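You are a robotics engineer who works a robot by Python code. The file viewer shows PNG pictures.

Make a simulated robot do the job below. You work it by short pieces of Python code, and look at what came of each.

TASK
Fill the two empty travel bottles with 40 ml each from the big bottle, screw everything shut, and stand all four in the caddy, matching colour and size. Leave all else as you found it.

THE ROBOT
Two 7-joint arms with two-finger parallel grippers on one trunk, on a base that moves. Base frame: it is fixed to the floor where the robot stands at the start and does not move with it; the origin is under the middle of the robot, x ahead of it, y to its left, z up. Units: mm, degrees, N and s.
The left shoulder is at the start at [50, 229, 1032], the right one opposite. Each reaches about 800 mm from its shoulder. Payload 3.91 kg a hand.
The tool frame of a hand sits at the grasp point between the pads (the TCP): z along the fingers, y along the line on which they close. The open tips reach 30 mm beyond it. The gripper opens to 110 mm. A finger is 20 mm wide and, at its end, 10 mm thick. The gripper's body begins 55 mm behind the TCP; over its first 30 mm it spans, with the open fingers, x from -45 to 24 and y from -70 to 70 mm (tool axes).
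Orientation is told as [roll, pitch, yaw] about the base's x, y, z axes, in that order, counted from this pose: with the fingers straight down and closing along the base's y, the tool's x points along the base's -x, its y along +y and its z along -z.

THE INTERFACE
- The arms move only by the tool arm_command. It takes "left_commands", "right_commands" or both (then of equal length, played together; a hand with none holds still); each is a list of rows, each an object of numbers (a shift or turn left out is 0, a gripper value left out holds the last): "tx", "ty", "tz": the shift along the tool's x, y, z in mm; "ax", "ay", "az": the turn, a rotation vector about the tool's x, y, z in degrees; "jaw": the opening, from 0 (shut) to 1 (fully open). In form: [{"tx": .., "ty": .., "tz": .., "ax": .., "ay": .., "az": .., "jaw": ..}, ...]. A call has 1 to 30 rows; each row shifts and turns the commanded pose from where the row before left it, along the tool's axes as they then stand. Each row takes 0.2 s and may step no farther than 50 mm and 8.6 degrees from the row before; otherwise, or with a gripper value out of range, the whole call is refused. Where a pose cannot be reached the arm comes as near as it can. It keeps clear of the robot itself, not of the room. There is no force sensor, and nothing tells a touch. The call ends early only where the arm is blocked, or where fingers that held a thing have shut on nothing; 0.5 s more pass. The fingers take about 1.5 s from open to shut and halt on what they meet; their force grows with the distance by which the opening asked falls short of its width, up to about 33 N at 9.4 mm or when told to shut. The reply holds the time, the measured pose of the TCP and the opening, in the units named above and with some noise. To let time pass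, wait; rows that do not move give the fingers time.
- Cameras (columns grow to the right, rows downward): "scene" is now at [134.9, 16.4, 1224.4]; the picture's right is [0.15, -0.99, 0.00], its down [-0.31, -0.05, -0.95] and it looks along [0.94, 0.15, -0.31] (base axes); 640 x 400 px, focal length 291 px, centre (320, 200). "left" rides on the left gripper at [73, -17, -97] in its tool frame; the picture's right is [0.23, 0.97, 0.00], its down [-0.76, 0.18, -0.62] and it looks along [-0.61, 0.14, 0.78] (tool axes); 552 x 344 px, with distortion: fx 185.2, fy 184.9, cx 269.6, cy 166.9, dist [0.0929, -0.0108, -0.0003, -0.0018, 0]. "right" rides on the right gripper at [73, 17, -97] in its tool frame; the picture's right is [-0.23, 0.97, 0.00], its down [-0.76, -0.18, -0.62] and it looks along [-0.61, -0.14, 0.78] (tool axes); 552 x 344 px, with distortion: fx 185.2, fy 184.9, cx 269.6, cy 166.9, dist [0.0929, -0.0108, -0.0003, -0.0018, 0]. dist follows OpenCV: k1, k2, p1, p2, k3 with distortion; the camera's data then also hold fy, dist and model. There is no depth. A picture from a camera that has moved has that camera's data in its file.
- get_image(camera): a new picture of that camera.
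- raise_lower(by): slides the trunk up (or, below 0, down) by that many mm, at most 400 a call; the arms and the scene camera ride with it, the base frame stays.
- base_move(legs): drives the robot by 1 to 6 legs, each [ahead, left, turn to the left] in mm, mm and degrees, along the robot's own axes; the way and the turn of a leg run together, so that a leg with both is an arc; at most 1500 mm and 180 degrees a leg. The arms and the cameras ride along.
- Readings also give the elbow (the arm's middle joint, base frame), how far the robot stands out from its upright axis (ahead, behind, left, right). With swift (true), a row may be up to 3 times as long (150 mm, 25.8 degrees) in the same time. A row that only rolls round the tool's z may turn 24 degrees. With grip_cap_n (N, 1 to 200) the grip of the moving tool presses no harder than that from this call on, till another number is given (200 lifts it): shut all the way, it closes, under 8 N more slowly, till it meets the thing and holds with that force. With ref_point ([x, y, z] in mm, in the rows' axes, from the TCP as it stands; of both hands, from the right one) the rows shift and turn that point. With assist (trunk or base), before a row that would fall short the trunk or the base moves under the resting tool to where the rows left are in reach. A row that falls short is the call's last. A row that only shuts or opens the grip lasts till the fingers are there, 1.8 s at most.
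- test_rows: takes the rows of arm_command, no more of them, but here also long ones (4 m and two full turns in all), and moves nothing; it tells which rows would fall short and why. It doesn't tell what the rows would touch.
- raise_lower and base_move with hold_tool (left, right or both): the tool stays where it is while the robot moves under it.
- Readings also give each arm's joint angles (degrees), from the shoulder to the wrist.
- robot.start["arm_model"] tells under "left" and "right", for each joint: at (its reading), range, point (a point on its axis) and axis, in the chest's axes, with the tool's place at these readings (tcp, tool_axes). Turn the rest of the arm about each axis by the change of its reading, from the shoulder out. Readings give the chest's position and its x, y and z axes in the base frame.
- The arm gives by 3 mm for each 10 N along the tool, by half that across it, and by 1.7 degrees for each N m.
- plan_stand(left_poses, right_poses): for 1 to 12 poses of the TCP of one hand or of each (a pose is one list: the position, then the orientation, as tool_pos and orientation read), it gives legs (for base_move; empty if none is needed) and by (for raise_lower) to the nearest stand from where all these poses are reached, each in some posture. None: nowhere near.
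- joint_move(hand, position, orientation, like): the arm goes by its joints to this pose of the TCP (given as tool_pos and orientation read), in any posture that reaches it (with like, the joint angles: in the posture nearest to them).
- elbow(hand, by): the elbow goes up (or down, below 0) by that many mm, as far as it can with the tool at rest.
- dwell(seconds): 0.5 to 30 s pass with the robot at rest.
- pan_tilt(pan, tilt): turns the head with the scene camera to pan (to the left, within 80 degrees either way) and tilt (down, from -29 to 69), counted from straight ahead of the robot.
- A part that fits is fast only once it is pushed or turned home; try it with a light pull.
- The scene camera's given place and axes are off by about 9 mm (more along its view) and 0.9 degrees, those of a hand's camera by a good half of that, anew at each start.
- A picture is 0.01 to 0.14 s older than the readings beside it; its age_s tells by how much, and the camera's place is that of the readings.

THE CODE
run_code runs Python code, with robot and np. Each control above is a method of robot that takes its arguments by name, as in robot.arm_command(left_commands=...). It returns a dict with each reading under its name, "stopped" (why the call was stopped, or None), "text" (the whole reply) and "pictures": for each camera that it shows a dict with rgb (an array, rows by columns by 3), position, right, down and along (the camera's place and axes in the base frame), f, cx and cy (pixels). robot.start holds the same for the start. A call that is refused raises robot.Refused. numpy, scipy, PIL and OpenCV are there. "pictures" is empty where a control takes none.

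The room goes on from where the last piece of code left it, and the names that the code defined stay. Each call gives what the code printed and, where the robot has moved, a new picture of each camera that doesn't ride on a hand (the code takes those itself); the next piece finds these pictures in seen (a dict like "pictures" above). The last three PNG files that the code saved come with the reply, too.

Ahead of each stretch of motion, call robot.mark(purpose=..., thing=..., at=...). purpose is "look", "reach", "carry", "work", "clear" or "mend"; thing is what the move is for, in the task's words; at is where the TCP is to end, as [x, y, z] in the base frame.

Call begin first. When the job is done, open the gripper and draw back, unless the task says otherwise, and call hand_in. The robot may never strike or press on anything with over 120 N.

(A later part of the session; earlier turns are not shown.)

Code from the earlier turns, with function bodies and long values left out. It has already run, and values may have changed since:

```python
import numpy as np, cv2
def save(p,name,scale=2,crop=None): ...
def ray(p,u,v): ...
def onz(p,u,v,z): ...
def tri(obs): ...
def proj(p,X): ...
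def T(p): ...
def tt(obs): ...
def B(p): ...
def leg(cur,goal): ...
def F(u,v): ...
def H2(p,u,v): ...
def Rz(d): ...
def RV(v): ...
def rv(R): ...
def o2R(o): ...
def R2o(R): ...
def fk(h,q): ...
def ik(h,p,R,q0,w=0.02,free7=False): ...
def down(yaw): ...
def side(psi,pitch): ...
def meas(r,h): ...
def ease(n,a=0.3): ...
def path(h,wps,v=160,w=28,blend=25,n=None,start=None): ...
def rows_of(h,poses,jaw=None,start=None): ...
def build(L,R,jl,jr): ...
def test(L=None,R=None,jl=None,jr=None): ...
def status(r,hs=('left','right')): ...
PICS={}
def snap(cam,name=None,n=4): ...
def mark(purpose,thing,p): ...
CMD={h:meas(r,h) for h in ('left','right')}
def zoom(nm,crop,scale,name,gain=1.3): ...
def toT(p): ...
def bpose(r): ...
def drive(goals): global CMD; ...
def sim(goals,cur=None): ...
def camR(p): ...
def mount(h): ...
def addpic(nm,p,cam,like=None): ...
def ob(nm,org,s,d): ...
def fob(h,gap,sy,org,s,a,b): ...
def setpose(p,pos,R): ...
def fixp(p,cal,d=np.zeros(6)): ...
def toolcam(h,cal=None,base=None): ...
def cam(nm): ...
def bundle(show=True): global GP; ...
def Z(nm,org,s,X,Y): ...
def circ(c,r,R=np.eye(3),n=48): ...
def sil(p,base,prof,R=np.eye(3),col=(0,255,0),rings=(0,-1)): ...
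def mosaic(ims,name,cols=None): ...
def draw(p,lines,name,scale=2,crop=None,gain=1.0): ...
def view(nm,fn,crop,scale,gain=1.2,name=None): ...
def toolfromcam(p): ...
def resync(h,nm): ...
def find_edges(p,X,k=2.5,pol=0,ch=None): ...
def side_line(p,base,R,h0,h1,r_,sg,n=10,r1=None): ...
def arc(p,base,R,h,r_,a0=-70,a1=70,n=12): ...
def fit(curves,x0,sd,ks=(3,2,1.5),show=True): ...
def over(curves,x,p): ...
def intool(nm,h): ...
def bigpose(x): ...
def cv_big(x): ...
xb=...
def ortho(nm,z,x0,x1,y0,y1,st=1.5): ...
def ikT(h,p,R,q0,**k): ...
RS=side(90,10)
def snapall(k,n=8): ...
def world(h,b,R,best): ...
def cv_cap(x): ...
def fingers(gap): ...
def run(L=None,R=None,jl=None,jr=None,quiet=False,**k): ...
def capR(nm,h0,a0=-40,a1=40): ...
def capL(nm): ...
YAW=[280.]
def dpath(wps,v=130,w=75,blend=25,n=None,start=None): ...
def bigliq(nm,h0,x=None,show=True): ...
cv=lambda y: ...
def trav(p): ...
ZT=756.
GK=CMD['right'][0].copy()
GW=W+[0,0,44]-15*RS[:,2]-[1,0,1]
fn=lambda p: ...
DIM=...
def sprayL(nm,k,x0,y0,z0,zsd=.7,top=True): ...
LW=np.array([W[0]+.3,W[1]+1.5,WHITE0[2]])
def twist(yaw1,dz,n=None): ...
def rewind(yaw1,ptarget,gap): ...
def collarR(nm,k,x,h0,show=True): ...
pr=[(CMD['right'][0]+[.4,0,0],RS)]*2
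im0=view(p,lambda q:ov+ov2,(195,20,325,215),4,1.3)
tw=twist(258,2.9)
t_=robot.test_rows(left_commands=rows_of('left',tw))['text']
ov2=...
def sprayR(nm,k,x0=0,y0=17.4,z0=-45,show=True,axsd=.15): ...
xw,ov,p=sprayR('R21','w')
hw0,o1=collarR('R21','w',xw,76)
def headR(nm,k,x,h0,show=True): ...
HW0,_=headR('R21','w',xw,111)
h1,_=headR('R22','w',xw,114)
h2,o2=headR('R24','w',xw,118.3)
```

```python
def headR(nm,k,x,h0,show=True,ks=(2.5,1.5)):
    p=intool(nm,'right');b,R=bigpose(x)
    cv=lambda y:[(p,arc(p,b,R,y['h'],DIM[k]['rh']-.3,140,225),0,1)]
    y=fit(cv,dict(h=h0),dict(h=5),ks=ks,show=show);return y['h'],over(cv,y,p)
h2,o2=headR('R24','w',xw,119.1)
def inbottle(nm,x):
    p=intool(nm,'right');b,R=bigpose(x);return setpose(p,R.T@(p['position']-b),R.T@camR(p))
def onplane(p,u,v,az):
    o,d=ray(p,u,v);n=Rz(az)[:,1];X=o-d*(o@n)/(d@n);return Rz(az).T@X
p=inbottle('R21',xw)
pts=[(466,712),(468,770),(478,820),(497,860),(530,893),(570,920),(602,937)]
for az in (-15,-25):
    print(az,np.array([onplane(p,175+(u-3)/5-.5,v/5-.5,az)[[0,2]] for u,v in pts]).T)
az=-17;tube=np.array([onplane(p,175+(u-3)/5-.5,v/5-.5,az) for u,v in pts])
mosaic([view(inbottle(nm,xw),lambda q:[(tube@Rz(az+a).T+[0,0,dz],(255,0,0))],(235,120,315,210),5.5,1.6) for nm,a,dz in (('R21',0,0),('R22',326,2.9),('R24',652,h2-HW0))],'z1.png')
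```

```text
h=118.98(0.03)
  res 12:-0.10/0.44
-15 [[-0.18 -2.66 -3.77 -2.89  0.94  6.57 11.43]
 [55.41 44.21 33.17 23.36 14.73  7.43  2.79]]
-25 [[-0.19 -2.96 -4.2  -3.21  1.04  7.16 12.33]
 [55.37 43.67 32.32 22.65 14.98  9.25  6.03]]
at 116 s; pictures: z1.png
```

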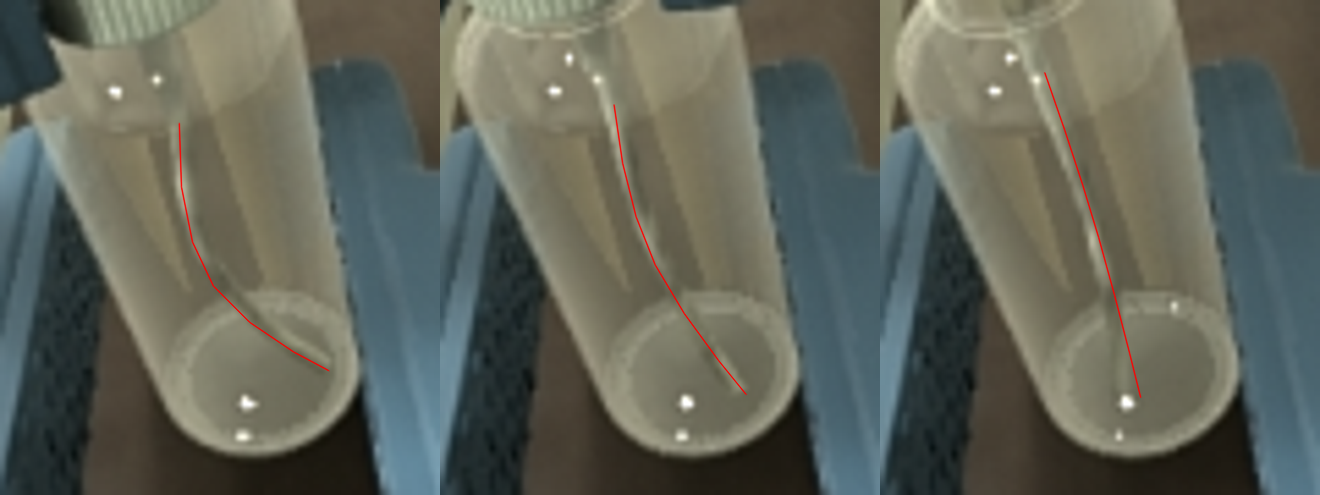

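```python
LFREE=CMD['left'][0].copy();GWw=CMD['right'][0].copy()
mark('carry','sprayer of the white travel bottle',[1400,560,975])
pl=dpath([(LFREE+[0,0,50],258),(LFREE+[0,3.5,63],258)],v=45,blend=10)
r=run(L=pl)
bst=snapall(25)
mosaic([view('R25',None,(175,0,335,215),4,1.3),view('L25',None,(205,55,335,205),5.5,1.5)],'z1.png')
```

```text
t 118.4
left pos [1310.89  474.62  934.2 ] err [-1.41 -0.38  2.01] rot err [-0.1   0.02 -0.3 ] gap 22.3 q [138.5, 10.1, -126.6, 105.6, -43.9, 61.4, 146.7] elbow [1201.72  723.25 1256.1 ]
right best-cmd [ 0.25 -0.42  0.77] [ 0.01 -0.08  0.08]
left best-cmd [-1.42 -0.55  1.69] [-0.09  0.06 -0.26]
at 118 s; pictures: scene, z1.png
```

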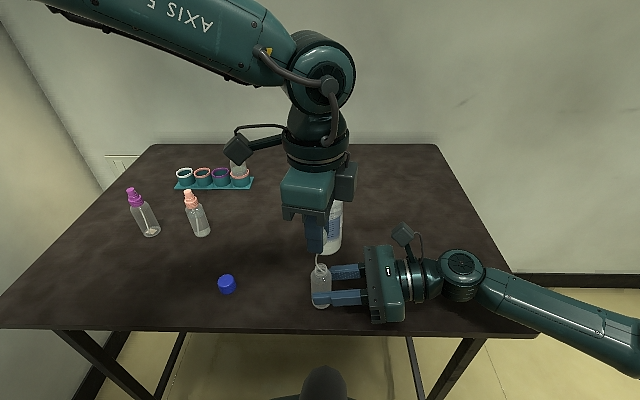

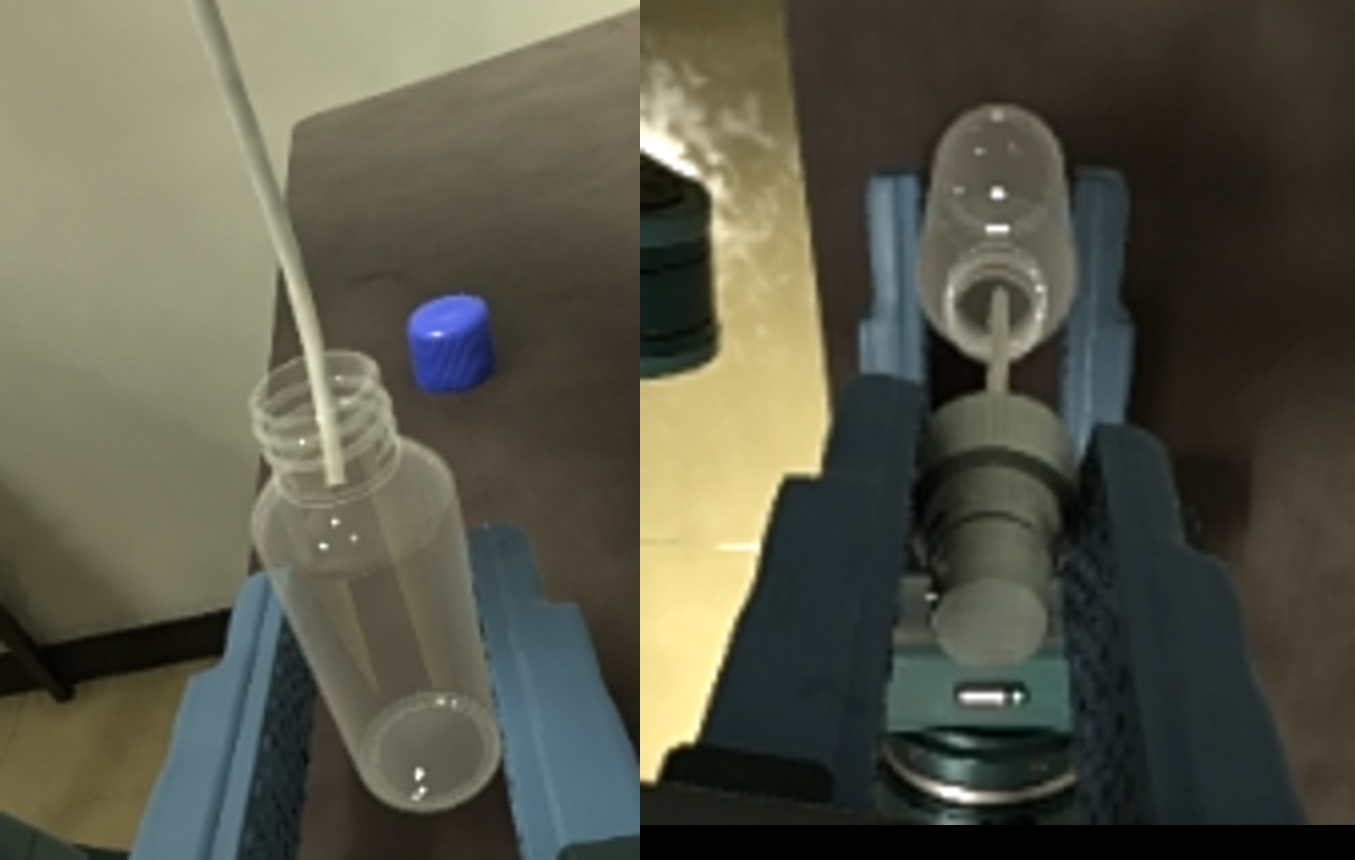

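```python
HOVER=np.array([1395,570,975.])
pl=dpath([(LFREE+[0,6,80],258),(LFREE+[0,8,102],258),(HOVER,258)],v=80,blend=15)
r=run(L=pl)
bst=snapall(26,16)
xw,ov,p=sprayR('R26','w',0,18.3,-45.3)
pb=inbottle('R26',xw);I3=np.eye(3);O=np.zeros(3)
cv=lambda y:[(pb,arc(pb,np.array([y['x'],0,0]),I3,y['h'],y['r'],95,265,16),0,1)]
yw=fit(cv,dict(h=89.5,r=8.9,x=0),dict(h=5,r=2,x=1),ks=(2,1))
mosaic([view(pb,lambda q:over(cv,yw,pb)+[(circ([0,0,h],15.4),(255,0,0)) for h in (1.5,55)],(225,75,315,215),7,1.4),view('L26',None,(150,80,330,215),4,1.5)],'z1.png')
```

```text
t 121.0
left pos [1394.11  568.32  976.1 ] err [-0.89 -1.68  1.1 ] rot err [-0.2   0.04 -0.2 ] gap 22.3 q [135.3, 23.7, -127.9, 93.9, -48.9, 75.5, 130.5] elbow [1205.92  793.17 1229.5 ]
right best-cmd [ 0.26 -0.42  0.87] [ 0.01 -0.1   0.03]
left best-cmd [-0.84 -1.72  0.97] [-0.13  0.05 -0.21]
x=0.06(0.08), y=18.23(0.30), z=-44.82(0.56), ax=0.01(0.15), ay=-0.05(0.12), rb=16.15(0.02)
  res 12:-0.01/0.11 8:0.05/0.62 8:-0.02/0.17 8:-0.02/0.03 8:0.04/0.20
h=89.81(0.32), r=7.82(0.29), x=0.43(0.14)
  res 4:-0.02/0.25
at 121 s; pictures: scene, z1.png
```

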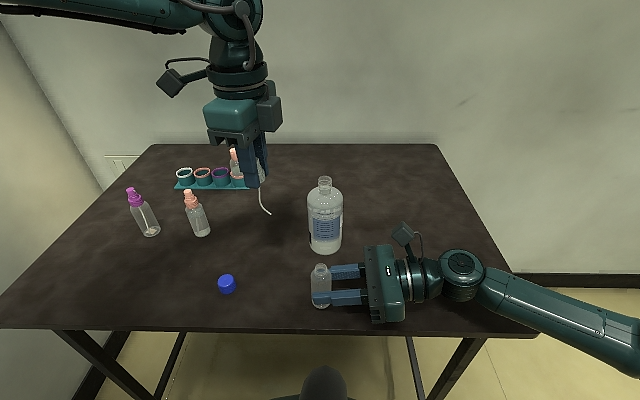

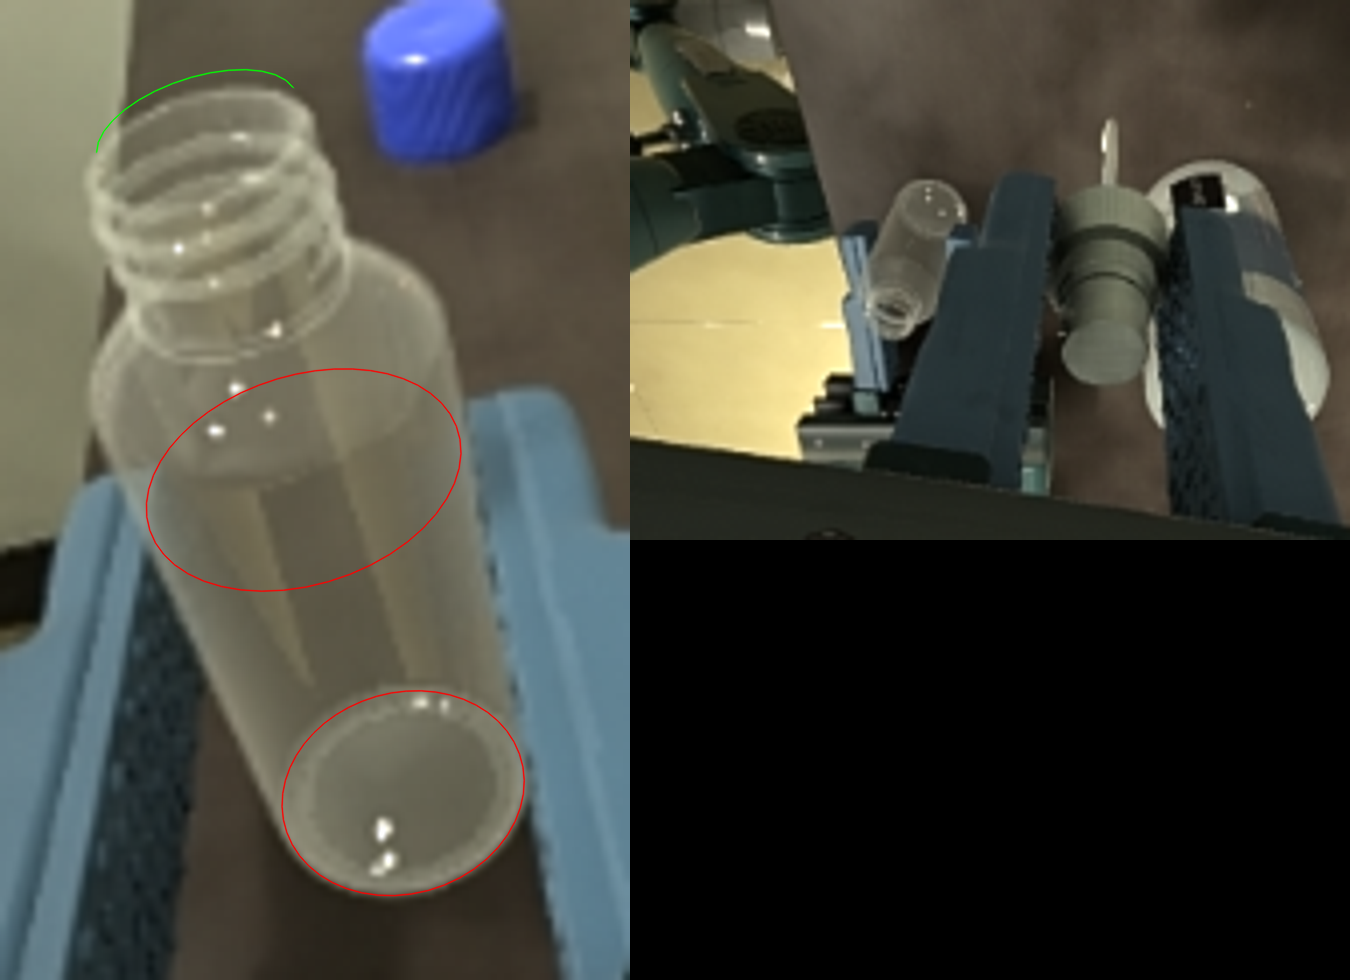

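```python
yw=fit(cv,dict(h=87.5,r=8.9,x=0),dict(h=5,r=2,x=1),ks=(1.5,1))
hh=np.array([1.5,3,6,121,124.7,128.5,131.3,133.8,136.5,161.3]);ri=np.array([27,30.3,31.25,31.25,30.3,27.4,22.6,14.8,10.3,10.3])
gx,gy,gz=np.meshgrid(np.arange(-31.75,32,.5),np.arange(.25,32,.5),np.arange(1.75,161.3,.5),indexing='ij')
m=np.hypot(gx,gy)<np.interp(gz,hh,ri);vx,vz=gx[m],gz[m];dV=2*.125/1000;del gx,gy,gz,m
def vol(th,head=0):
    s,c_=np.sin(np.radians(th)),np.cos(np.radians(th));return dV*np.clip(((161.3*c_-10.3*s+head)-(vz*c_-vx*s))/.5+.5,0,1).sum()
V0=vol(0,120.3-161.3);print('V0',V0)
for th in range(44,80,2): print(th,[round(V0-vol(th,h),1) for h in (0,1,2,3,4,5)])
view(pb,lambda q:over(cv,yw,pb),(230,80,285,135),14,1.5,'z1.png');
```

```text
h=88.13(0.12), r=8.71(0.17), x=-0.12(0.09)
  res 15:-0.01/0.13
V0 363.01169999999996
44 [np.float64(-37.3), np.float64(-38.0), np.float64(-38.6), np.float64(-39.1), np.float64(-39.4), np.float64(-39.8)]
46 [np.float64(-36.3), np.float64(-37.3), np.float64(-38.1), np.float64(-38.8), np.float64(-39.3), np.float64(-39.6)]
48 [np.float64(-34.9), np.float64(-36.1), np.float64(-37.2), np.float64(-38.1), np.float64(-38.8), np.float64(-39.4)]
50 [np.float64(-33.1), np.float64(-34.6), np.float64(-35.9), np.float64(-37.0), np.float64(-38.0), np.float64(-38.8)]
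52 [np.float64(-30.9), np.float64(-32.6), np.float64(-34.1), np.float64(-35.5), np.float64(-36.7), np.float64(-37.8)]
54 [np.float64(-28.2), np.float64(-30.2), np.float64(-32.0), np.float64(-33.6), np.float64(-35.1), np.float64(-36.4)]
56 [np.float64(-25.1), np.float64(-27.3), np.float64(-29.4), np.float64(-31.3), np.float64(-33.0), np.float64(-34.6)]
58 [np.float64(-21.4), np.float64(-23.9), np.float64(-26.2), np.float64(-28.4), np.float64(-30.5), np.float64(-32.3)]
60 [np.float64(-17.2), np.float64(-19.9), np.float64(-22.5), np.float64(-25.0), np.float64(-27.3), np.float64(-29.5)]
62 [np.float64(-12.2), np.float64(-15.3), np.float64(-18.2), np.float64(-21.0), np.float64(-23.6), np.float64(-26.1)]
64 [np.float64(-6.4), np.float64(-9.8), np.float64(-13.1), np.float64(-16.2), np.float64(-19.2), np.float64(-22.0)]
66 [np.float64(0.5), np.float64(-3.3), np.float64(-7.0), np.float64(-10.5), np.float64(-13.8), np.float64(-17.0)]
68 [np.float64(8.7), np.float64(4.4), np.float64(0.3), np.float64(-3.6), np.float64(-7.4), np.float64(-11.1)]
70 [np.float64(18.6), np.float64(13.8), np.float64(9.2), np.float64(4.7), np.float64(0.4), np.float64(-3.8)]
72 [np.float64(30.9), np.float64(25.4), np.float64(20.1), np.float64(14.9), np.float64(10.0), np.float64(5.2)]
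74 [np.float64(46.3), np.float64(39.9), np.float64(33.8), np.float64(27.8), np.float64(22.1), np.float64(16.6)]
76 [np.float64(66.0), np.float64(58.7), np.float64(51.5), np.float64(44.5), np.float64(37.8), np.float64(31.3)]
78 [np.float64(89.5), np.float64(81.5), np.float64(73.7), np.float64(65.9), np.float64(58.3), np.float64(50.8)]
at 121 s; pictures: z1.png
```

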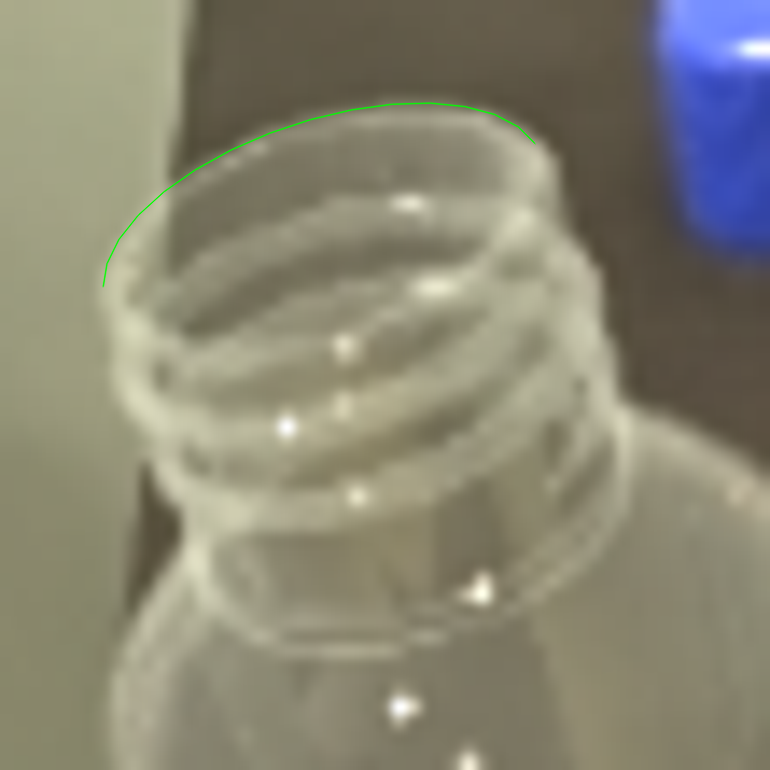

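```python
mark('reach','big bottle',GK)
GKc=GK+[-.3,.3,.8]
pr=[CMD['right']]+path('right',[(GW+[0,-72,14],RS),(GK+[0,-78,6],RS),(GKc,RS)],v=95,blend=35)
r=run(R=pr,jr={0:52,5:88})
bst=snapall(27)
def bigR(nm,x0=None,show=True,hl=112):
    p=intool(nm,'right')
    def cv(x):
        b,R=bigpose(x)
        return [(p,side_line(p,b,R,h0,h1,31.87,s),0,1) for s in (1,-1) for h0,h1 in ((15,55),(95,120))]+[(p,side_line(p,b,R,156.5,160.3,11.15,s,n=5),0,1) for s in (1,-1)]+[(p,arc(p,b,R,161.3,11.15,-150,-100,8),0,1)]
    x=fit(cv,dict(x0 or xb),dict(x=2,y=3,z=2,ax=.3,ay=.5),ks=(3,2,1.2),show=show);return x,over(cv,x,p),p
bigR('R16');x,ov,p=bigR('R27')
view(p,lambda q:ov,(0,0,400,260),3,1.2,'z1.png');
```

```text
t 124.7
right pos [1439.56  460.49  836.3 ] err [-0.14 -0.51 -0.8 ] rot err [ 0.   -0.07  0.11] gap 87.8 q [56.8, 29.4, -66.9, 78.5, 138.6, -49.3, 97.4] elbow [1203.03   91.75  884.5 ]
right best-cmd [-0.13 -0.02 -0.29] [ 0.   -0.09  0.08]
left best-cmd [-0.88 -1.81  0.95] [-0.07  0.04 -0.28]
x=0.17(0.04), y=8.94(0.10), z=-81.89(0.04), ax=-0.29(0.13), ay=-0.13(0.05)
  res 9:-0.10/0.28 8:0.12/0.14 8:0.06/0.09 9:-0.10/0.14 4:-0.36/0.09 5:0.36/0.40 8:-0.08/0.42
x=0.36(0.05), y=8.34(0.11), z=-82.07(0.04), ax=-0.05(0.17), ay=-0.27(0.07)
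  res 8:0.13/0.22 10:-0.16/0.09 9:0.09/0.45 9:-0.29/0.18 4:0.22/0.80 3:0.80/0.47 8:0.01/0.40
at 125 s; pictures: scene, z1.png
```

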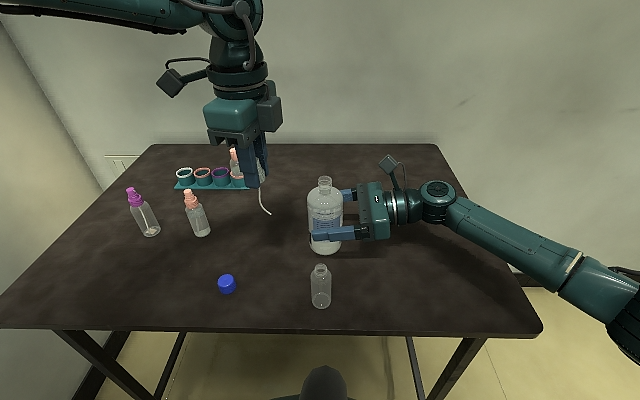

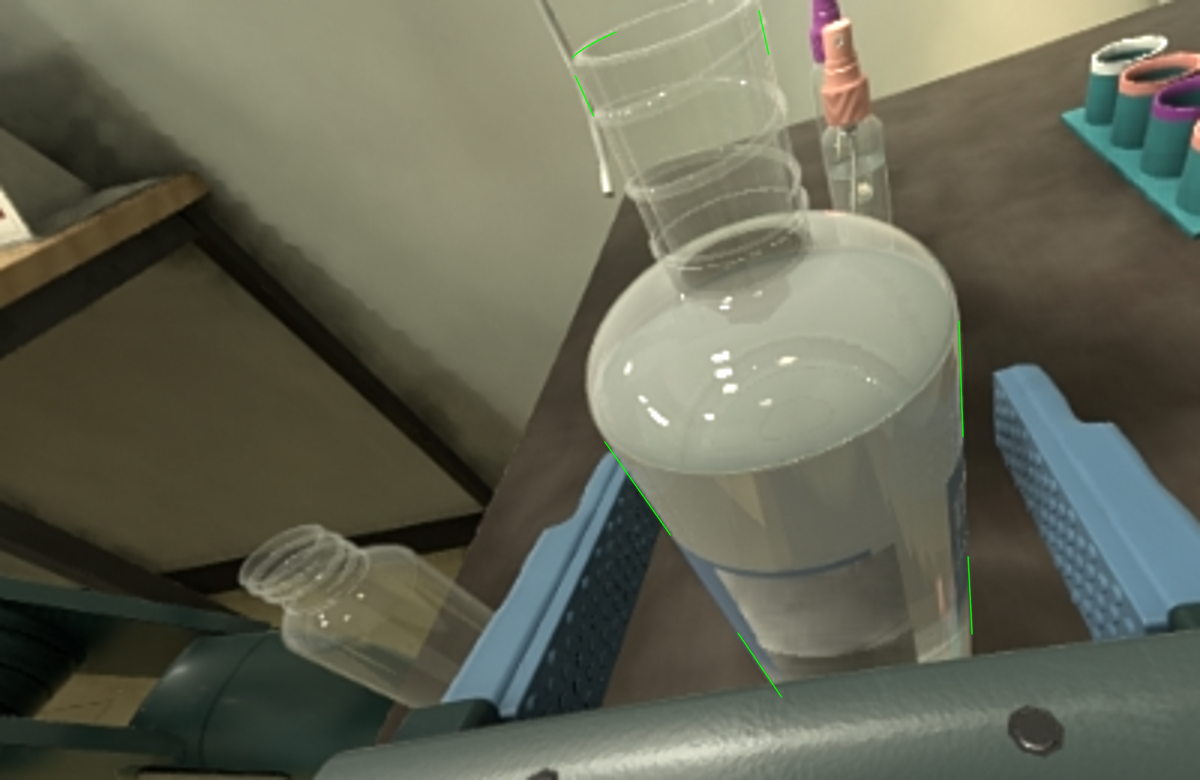

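```python
GK2=GKc+[.2,-.3,20]
pr=path('right',[(GK2,RS)],n=3);pr+=[pr[-1]]
r=run(R=pr,jr={0:76,3:0},grip_cap_n=200)
bst=snapall(28,16)
def bigR(nm,x0,show=True,segs=((45,75),(112,120))):
    p=intool(nm,'right')
    def cv(x):
        b,R=bigpose(x)
        return [(p,side_line(p,b,R,h0,h1,31.87,s),0,1) for s in (1,-1) for h0,h1 in segs]+[(p,side_line(p,b,R,156.5,160.3,11.0,s,n=5),0,1) for s in (1,-1)]+[(p,arc(p,b,R,161.3,11.0,100,260,14),0,1)]
    x=fit(cv,dict(x0),dict(x=2,y=3,z=2,ax=.3,ay=.7),ks=(3,2,1.2),show=show);return x,over(cv,x,p),p
xb2,ov,p=bigR('R28',dict(xb,z=-102,y=8.7))
yl0,ov2=bigliq('R28',120.3,xb2)
view(p,lambda q:ov+ov2,(150,0,370,240),4.5,1.2,'z1.png');
def Wfit(nms,k,x0,zs=.5):
    ps=[cam(n) for n in nms];d=DIM[k]
    def cv(x):
        b=np.array([x['x'],x['y'],x['z']]);o=[]
        for p in ps: o+=[(p,arc(p,b,I3,1.5,d['rb']-.6,-50,50),0,1)]+[(p,side_line(p,b,I3,6,66,d['rb'],s),0,1) for s in (1,-1)]
        return o
    return fit(cv,dict(x=x0[0],y=x0[1],z=ZT+.5),dict(x=3,y=3,z=zs))
print('from R hold',world('right',*bigpose(xw),PICS['R26']['best'])[0],world('right',*bigpose(xw),PICS['R25']['best'])[0])
for n_ in (['L28'],['L27'],['S28'],['L28','S28']): Wfit(n_,'w',[1311.6,472.8])
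```

```text
t 126.7
right pos [1440.01  461.37  858.9 ] err [0.11 0.67 1.8 ] rot err [-0.1  -0.12  0.01] gap 64.5 q [58.7, 30.2, -66.8, 80.3, 138.2, -48.9, 100.4] elbow [1208.91   83.35  893.3 ]
right best-cmd [0.15 1.21 2.04] [ 0.01 -0.09  0.03]
left best-cmd [-0.82 -1.8   1.06] [-0.02  0.02 -0.28]
x=0.03(0.05), y=8.10(0.10), z=-102.25(0.06), ax=0.64(0.22), ay=0.35(0.08)
  res 7:0.09/0.70 10:-0.08/0.09 10:0.08/0.09 10:-0.16/0.07 5:-0.11/0.25 4:0.53/0.08 14:0.00/0.16
h=120.71(0.08), r=31.38(0.05)
  res 19:-0.06/0.36 5:0.13/0.54 4:0.44/0.56
from R hold [1311.82  473.07  757.66] [1311.79  473.06  757.56]
x=1312.69(0.23), y=471.93(0.35), z=756.31(0.55)
  res 12:-0.01/0.26 9:0.10/0.07 10:-0.63/0.58
x=1312.66(0.23), y=471.92(0.35), z=756.30(0.55)
  res 12:-0.01/0.25 8:0.12/0.05 10:-0.66/0.60
x=1311.18(0.34), y=473.55(0.12), z=756.47(0.49)
  res 12:-0.01/0.08 10:0.03/0.13 10:-0.01/0.17
x=1312.07(0.21), y=473.29(0.13), z=755.81(0.39)
  res 12:0.57/0.52 10:0.85/0.09 10:0.02/0.60 12:-0.27/0.09 10:0.20/0.11 10:0.22/0.16
at 127 s; pictures: scene, z1.png
```

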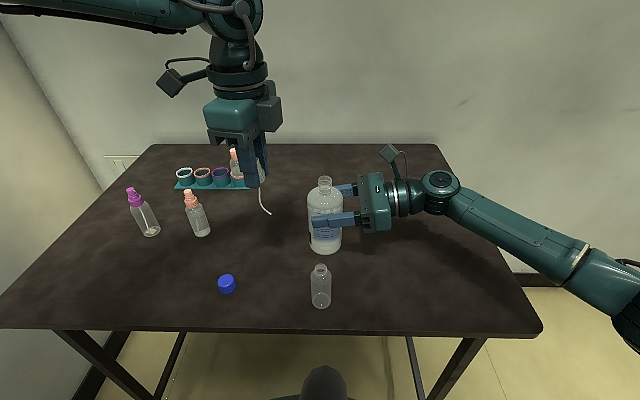

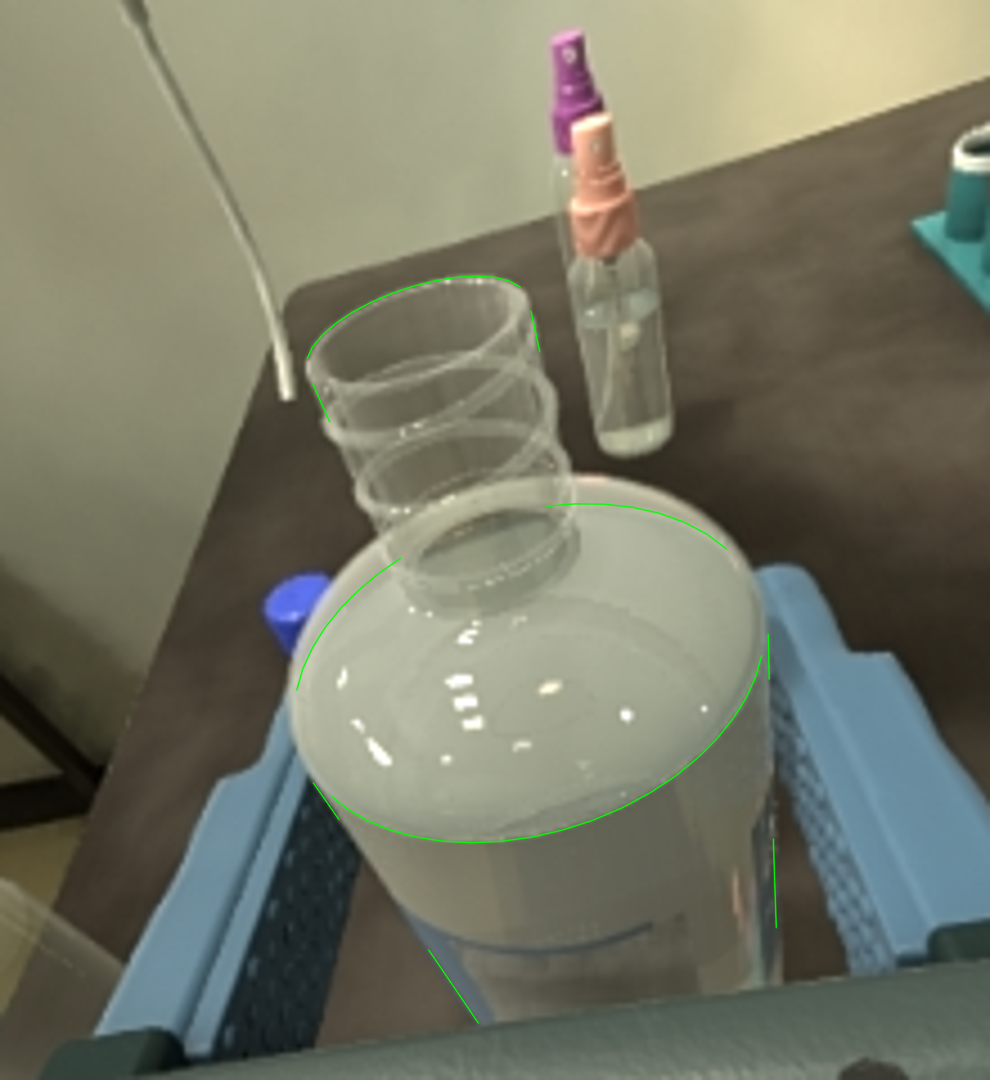

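```python
def pourpose(lip,th,x):
    b,R=bigpose(x);Q=RV([0,th,0])@RS;return np.array(lip,float)-Q@(b+R@[11.0,0,161.3]),Q
def bigpts(x):
    b,R=bigpose(x);hs=np.arange(.7,161.4,2);rs=np.interp(hs,[.7,5,121,125,129,132,134.5,137,156,157,161.3],[28,32,32,31,28,23,15,12.4,12.4,11,11])
    X=np.vstack([circ(b+R[:,2]*h,r_,R,24) for h,r_ in zip(hs,rs)])
    box=lambda a,b_,c_:np.array([[i,j,k] for i in np.linspace(*a,4) for j in np.linspace(*b_,6) for k in np.linspace(*c_,8)])
    return np.vstack([X,box((-10,10),(32,48),(-55,30)),box((-10,10),(-48,-32),(-55,30)),box((-23,23),(-63,63),(-75,-55)),box((-45,24),(-56,56),(-105,-72))])
def clear(poses,x,Wb,hm=88.1,rb=16.2):
    X=bigpts(x);out=[]
    for p,Q in poses:
        Y=X@Q.T+p;rr=np.hypot(Y[:,0]-Wb[0],Y[:,1]-Wb[1]);h=Y[:,2]-Wb[2]
        d=min(np.hypot(np.maximum(rr-rb,0),np.maximum(h-(hm-13),0)).min(),np.hypot(np.maximum(rr-10,0),np.maximum(h-hm,0)).min())
        t=np.hypot(np.maximum(1259-Y[:,0],0),np.maximum(Y[:,2]-757,0)).min();out.append((d,t))
    return np.array(out).T.round(0)
WB=np.array([1311.8,473,757.2]);M=WB+[0,0,88.1]
pre=pourpose(M+[-7,-1,19],57,xb2);print(pre[0])
pr=path('right',[(GK2+[0,-6,22],RS),([1405,385,890],RS),([1290,385,892],RV([0,12,0])@RS),([1243,440,880],RV([0,38,0])@RS),pre],v=60,w=16,blend=35)
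print(len(pr));print(clear(pr,xb2,WB));test(R=pr)
```

```text
[1249.13  464.56  841.74]
33
[[65. 66. 67. 68. 69. 69. 66. 63. 63. 63. 63. 56. 46. 38. 32. 31. 31. 32.
  34. 34. 25. 19. 16. 14. 15. 12. 12. 13. 12. 11.  9.  9.  9.]
 [ 0.  1.  5. 10. 16. 21. 23. 25. 27. 29. 30. 30. 30. 30. 30. 30. 29. 29.
  27. 26. 27. 34. 43. 51. 53. 45. 38. 32. 28. 25. 23. 22. 21.]]
Traceback (most recent call last):
  File "code55", line 19, in <module>
    print(len(pr));print(clear(pr,xb2,WB));test(R=pr)
                                           ~~~~^^^^^^
  File "code13", line 43, in test
    kw,_=build(L,R,jl,jr);print(robot.test_rows(**kw)['text'])
                                ~~~~~~~~~~~~~~~^^^^^^
Refused: the rows must be a list of 1 to 30 entries
at 127 s; pictures: none, as the robot has not moved
```

```python
pr=path('right',[(GK2+[0,-6,22],RS),([1405,385,890],RS),([1288,385,892],RV([0,12,0])@RS),([1236,436,880],RV([0,38,0])@RS),pre],v=60,w=16,blend=35,n=30)
print(clear(pr,xb2,WB));t_=robot.test_rows(right_commands=rows_of('right',pr))['text'];print(t_)
assert 'every row' in t_
mark('carry','big bottle',pre[0])
r=run(R=pr)
bst=snapall(29,16)
PO=[(0,14),(2,16.15),(69,16.15),(72,14.5),(75,9),(88.1,8.75)]
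view('R29',lambda q:sil(q,WB,PO,rings=(1,-1)),None,2.5,1.2,'z1.png');view('L29',None,(130,80,310,215),6,1.5,'z2.png');
```

```text
[[65. 66. 67. 69. 69. 67. 63. 63. 63. 63. 55. 44. 35. 31. 31. 33. 35. 37.
  28. 24. 21. 20. 18. 16. 15. 14. 12. 10.  9.  9.]
 [ 0.  2.  6. 13. 19. 22. 24. 27. 29. 30. 30. 30. 30. 30. 30. 29. 28. 26.
  28. 37. 48. 56. 50. 42. 35. 29. 26. 23. 22. 21.]]
every row is in reach
t 133.1
right pos [1249.37  463.67  842.3 ] err [ 0.23 -0.89  0.56] rot err [ 0.14 -0.14  0.2 ] gap 64.5 q [53.0, 47.7, -81.0, 116.5, 148.8, -32.1, 144.9] elbow [1140.49   10.44  898.1 ]
right best-cmd [ 0.77 -1.28  0.89] [ 0.18 -0.09  0.18]
left best-cmd [-0.58 -1.93  1.16] [-0.03  0.03 -0.28]
at 134 s; pictures: scene, z1.png, z2.png
```

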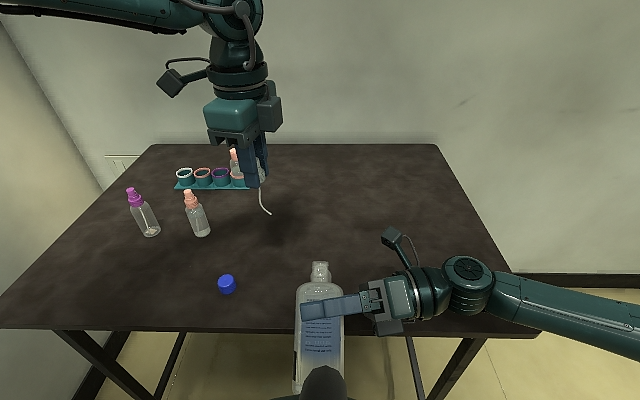

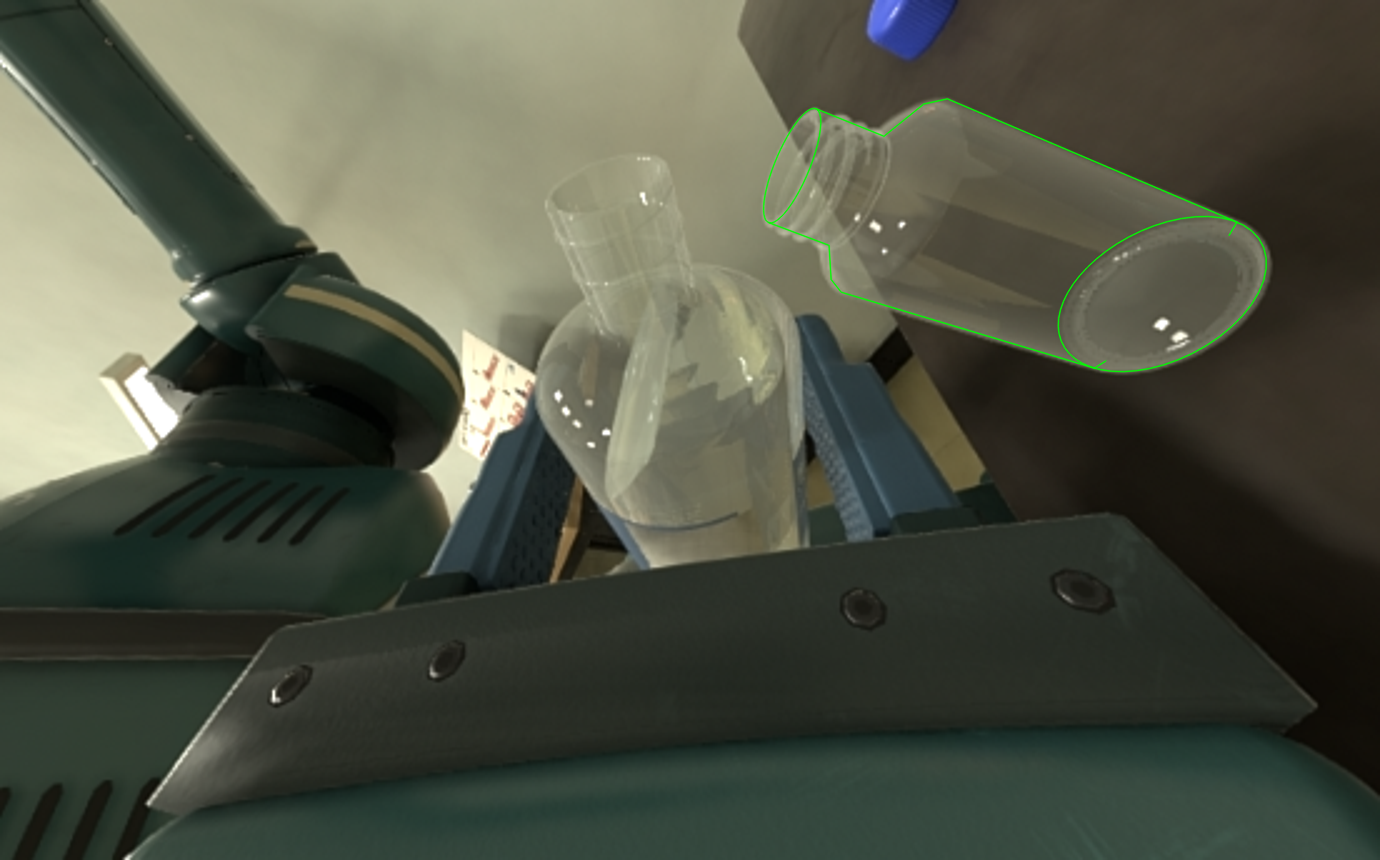

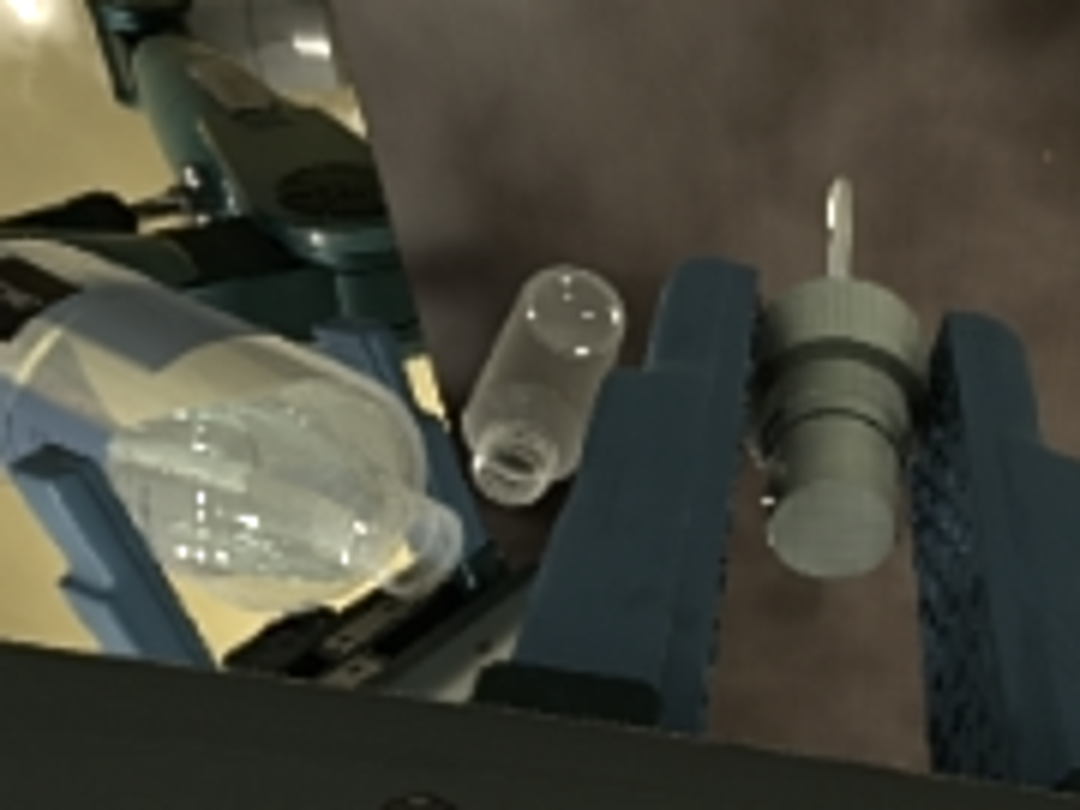

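```python
from scipy.optimize import brentq
DIM['w'].update(hm=88.1,rm=8.75)
def pourmeas(k_,key,Wb,xbig,show=True,mouth=True):
    nm='R%s'%k_;p=cam(nm);d=DIM[key]
    def cv(x):
        b=np.array([x['x'],x['y'],x['z']])
        o=[(p,arc(p,b,I3,1.5,d['rb']-.6,-60,60),0,1)]+[(p,side_line(p,b,I3,6,66,d['rb'],s,n=16),0,1) for s in (1,-1)]
        if mouth: o+=[(p,arc(p,b,I3,d['hm'],d['rm'],95,265,14),0,1)]
        return o
    x=fit(cv,dict(x=Wb[0],y=Wb[1],z=Wb[2]),dict(x=3,y=3,z=3),show=show);Wm=np.array([x['x'],x['y'],x['z']])
    xg,ovb,pt=bigR(nm,xbig,show=show)
    t,Q=toolfromcam(PICS[nm]);b,R=bigpose(xg);lip=t+Q@(b+R@[11,0,161.3]);ax=Q@R[:,2];th=np.degrees(np.arccos(ax[2]))
    rel=lip-Wm-[0,0,d['hm']];print('lip rel mouth',rel,'tilt %.2f'%th)
    return dict(W=Wm,rel=rel,th=th,xg=xg,p=p,ov=over(cv,x,p)+[(X@Q.T+t,c_) for X,c_ in ovb],lip=lip,b=t+Q@b,R=Q@R)
def surf(m,V):
    h=brentq(lambda h:vol(m['th'],h)-V,-60,20,xtol=.02);z=(m['b']+m['R']@[10.3,0,161.3])[2]+h;A=[];Bk=[]
    for hh_ in np.arange(2,161.3,.5):
        r_=np.interp(hh_,hh,ri);c_=(z-(m['b']+m['R'][:,2]*hh_)[2])/m['R'][2,0]
        if abs(c_)<r_: s=np.sqrt(r_**2-c_**2);A.append(m['b']+m['R']@[c_,s,hh_]);Bk.append(m['b']+m['R']@[c_,-s,hh_])
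    print('head %.1f'%h);return [(np.array(A+Bk[::-1]),(255,0,0))]
m=pourmeas(29,'w',WB,xb2)
view(m['p'],lambda q:m['ov']+surf(m,V0),(200,20,520,230),4.2,1.2,'z1.png');
test(R=[pourpose(M+[-4.5,0,6],th,xb2) for th in (62,67,72,76,80,84)])
```

```text
x=1312.12(0.02), y=471.26(0.07), z=758.00(0.07)
  res 12:0.00/0.37 16:-0.09/0.20 16:0.08/0.25 13:0.23/0.56
x=0.09(0.04), y=7.99(0.09), z=-102.82(0.08), ax=0.35(0.19), ay=0.44(0.07)
  res 10:-0.08/0.49 10:0.03/0.10 10:0.07/0.16 10:-0.06/0.07 5:-0.09/0.26 5:0.49/0.70 11:-0.17/0.61
lip rel mouth [-6.46 -0.67 19.06] tilt 57.39
head -8.0
every row is in reach
at 134 s; pictures: scene, z1.png
```

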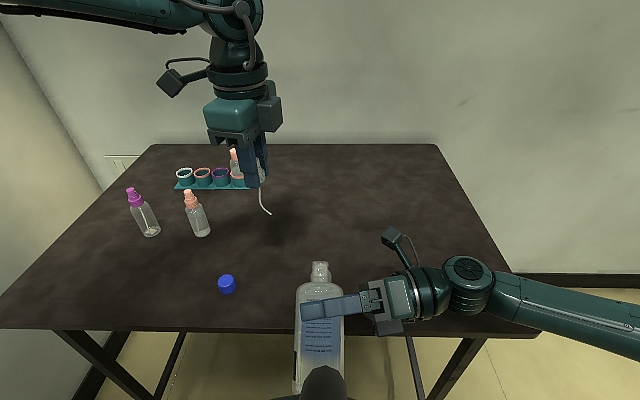

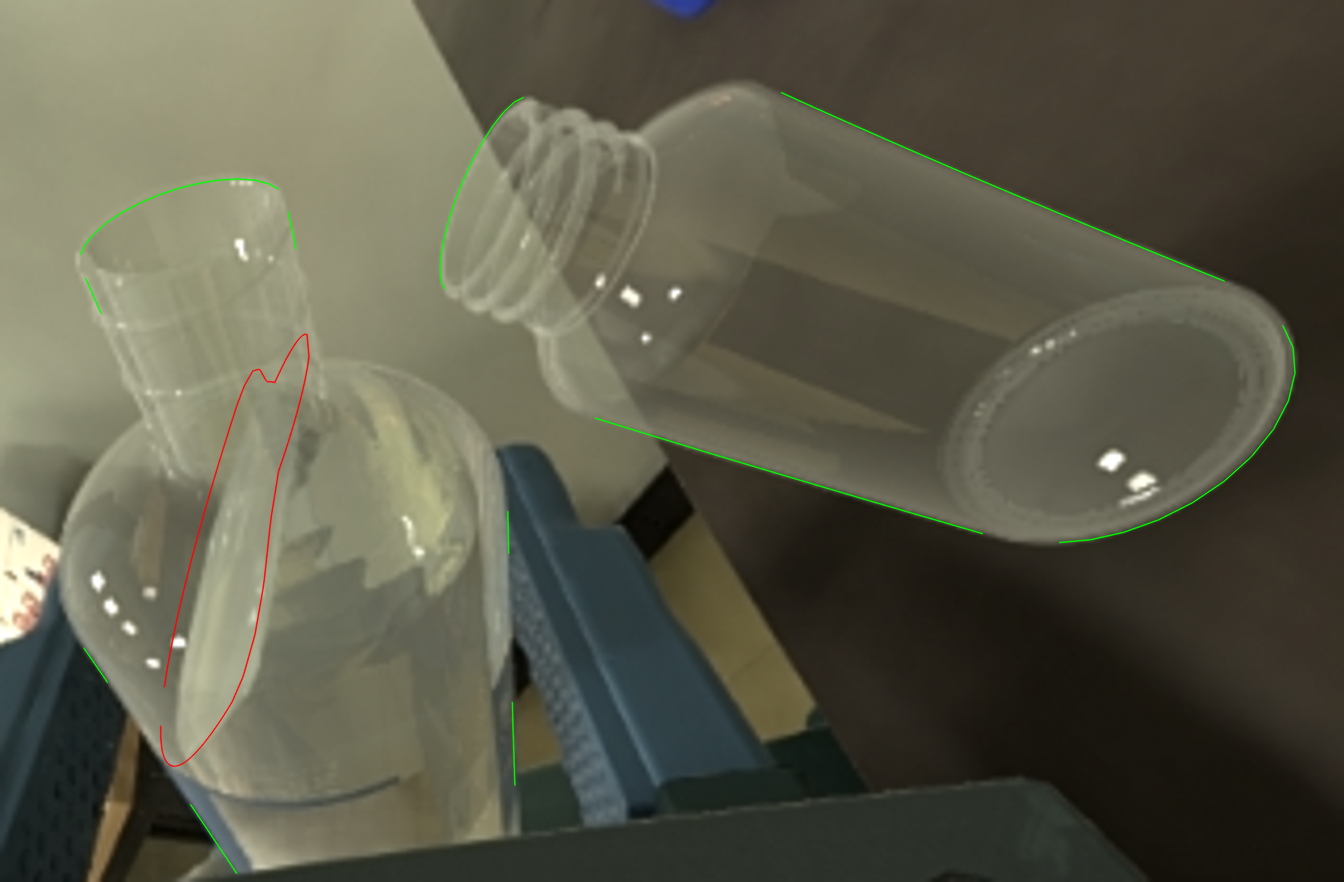

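```python
def shift(a,b,box):
    x0,y0,x1,y1=box;A=PICS[a]['rgbf'].mean(2)[y0:y1,x0:x1].astype(np.float32);Bm=PICS[b]['rgbf'].mean(2)[y0:y1,x0:x1].astype(np.float32)
    return cv2.findTransformECC(A,Bm,np.eye(2,3,dtype=np.float32),cv2.MOTION_TRANSLATION,(3,100,1e-6))[1][:,2]
print('scene shift',shift('S28','S29',(120,180,215,240)),shift('S28','S29',(210,270,245,300)))
def necky(nm,ref,m):
    p=dict(cam(ref));p['rgbf']=PICS[nm]['rgbf'];p['rgb']=PICS[nm]['rgb']
    cv=lambda x:[(p,side_line(p,m['b']+[0,x['dy'],0],m['R'],142,159,x['r'],s),0,1) for s in (1,-1)]
    x=fit(cv,dict(dy=0,r=11.5),dict(dy=5,r=1));print('neck y',m['lip'][1]+x['dy']);return view(p,lambda q:over(cv,x,p),(290,250,350,315),9,1.3)
im=necky('S29','S28',m)
mosaic([im,view('S28',lambda q:sil(q,[1311.2,473.55,757],PO),(290,250,350,315),9,1.3)],'z1.png')
```

```text
scene shift [0.02 0.12] [0.02 0.15]
dy=2.76(0.13), r=11.12(0.13)
  res 9:-0.04/0.34 10:0.10/0.38
neck y 473.3597475768387
at 134 s; pictures: z1.png
```

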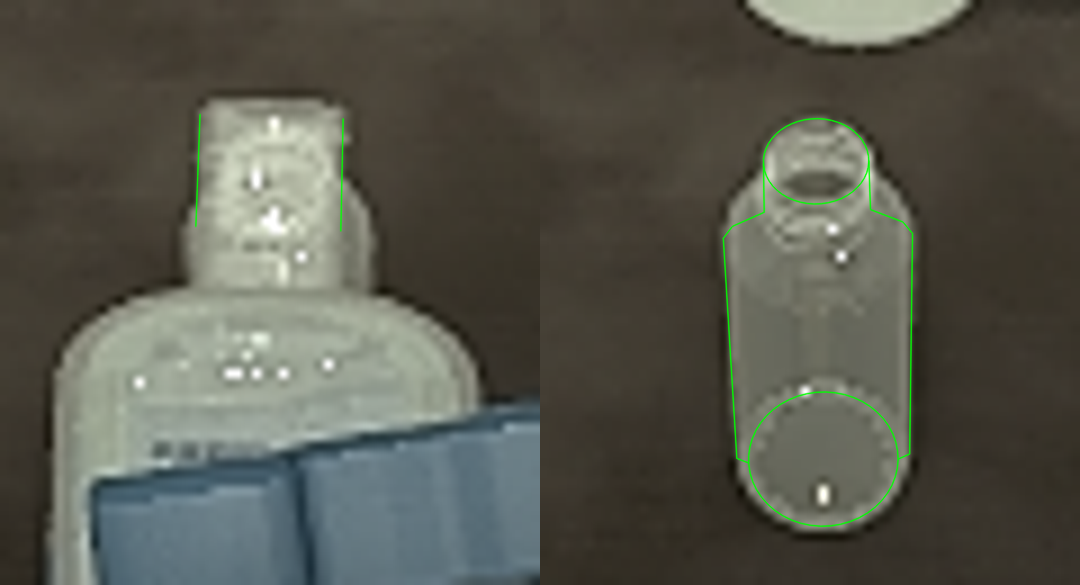

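```python
PS_=dict(lip=M+[-7,-1,19],th=57.,x=xb2)
def tilt(dl,th,n,hold=0,lin=False):
    l0,t0=PS_['lip'],PS_['th'];us=np.arange(1,n+1)/n if lin else ease(n)
    ps=[pourpose(l0+np.array(dl)*u,t0+(th-t0)*u,PS_['x']) for u in us];PS_.update(lip=l0+np.array(dl),th=th);return ps+[ps[-1]]*hold
pr=tilt([2.0,.45,-13.2],66,9)
mark('work','pour 40 ml into the white travel bottle',pr[-1][0])
r=run(R=pr)
bst=snapall(30,8)
m=pourmeas(30,'w',m['W'],m['xg']);necky('S30','S28',m)
view(m['p'],lambda q:m['ov']+surf(m,V0),(200,20,520,230),4.2,1.2,'z1.png');
```

```text
t 135.7
right pos [1248.33  465.23  837.2 ] err [ 0.05  0.22 -0.32] rot err [-0.14 -0.12  0.1 ] gap 64.5 q [52.9, 47.1, -82.1, 115.5, 151.8, -32.9, 150.1] elbow [1143.46   13.3   896.  ]
right best-cmd [-0.19  0.2   0.64] [-0.13 -0.09  0.13]
left best-cmd [-0.58 -1.93  1.16] [-0.02  0.03 -0.27]
x=1310.87(0.02), y=472.26(0.06), z=758.17(0.06)
  res 12:0.00/0.29 16:-0.09/0.15 16:0.14/0.15 11:0.10/0.36
x=0.21(0.04), y=7.82(0.10), z=-102.72(0.10), ax=0.10(0.19), ay=0.20(0.07)
  res 8:-0.02/0.47 10:0.16/0.15 10:0.04/0.24 10:-0.04/0.05 5:-0.31/0.26 5:0.66/0.58 10:-0.11/0.62
lip rel mouth [-4.91  0.81  6.3 ] tilt 66.14
dy=-1.14(0.17), r=14.05(0.17)
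  res 7:0.09/0.49 10:-0.07/0.49
neck y 471.93260430890217
head 0.3
at 136 s; pictures: scene, z1.png
```

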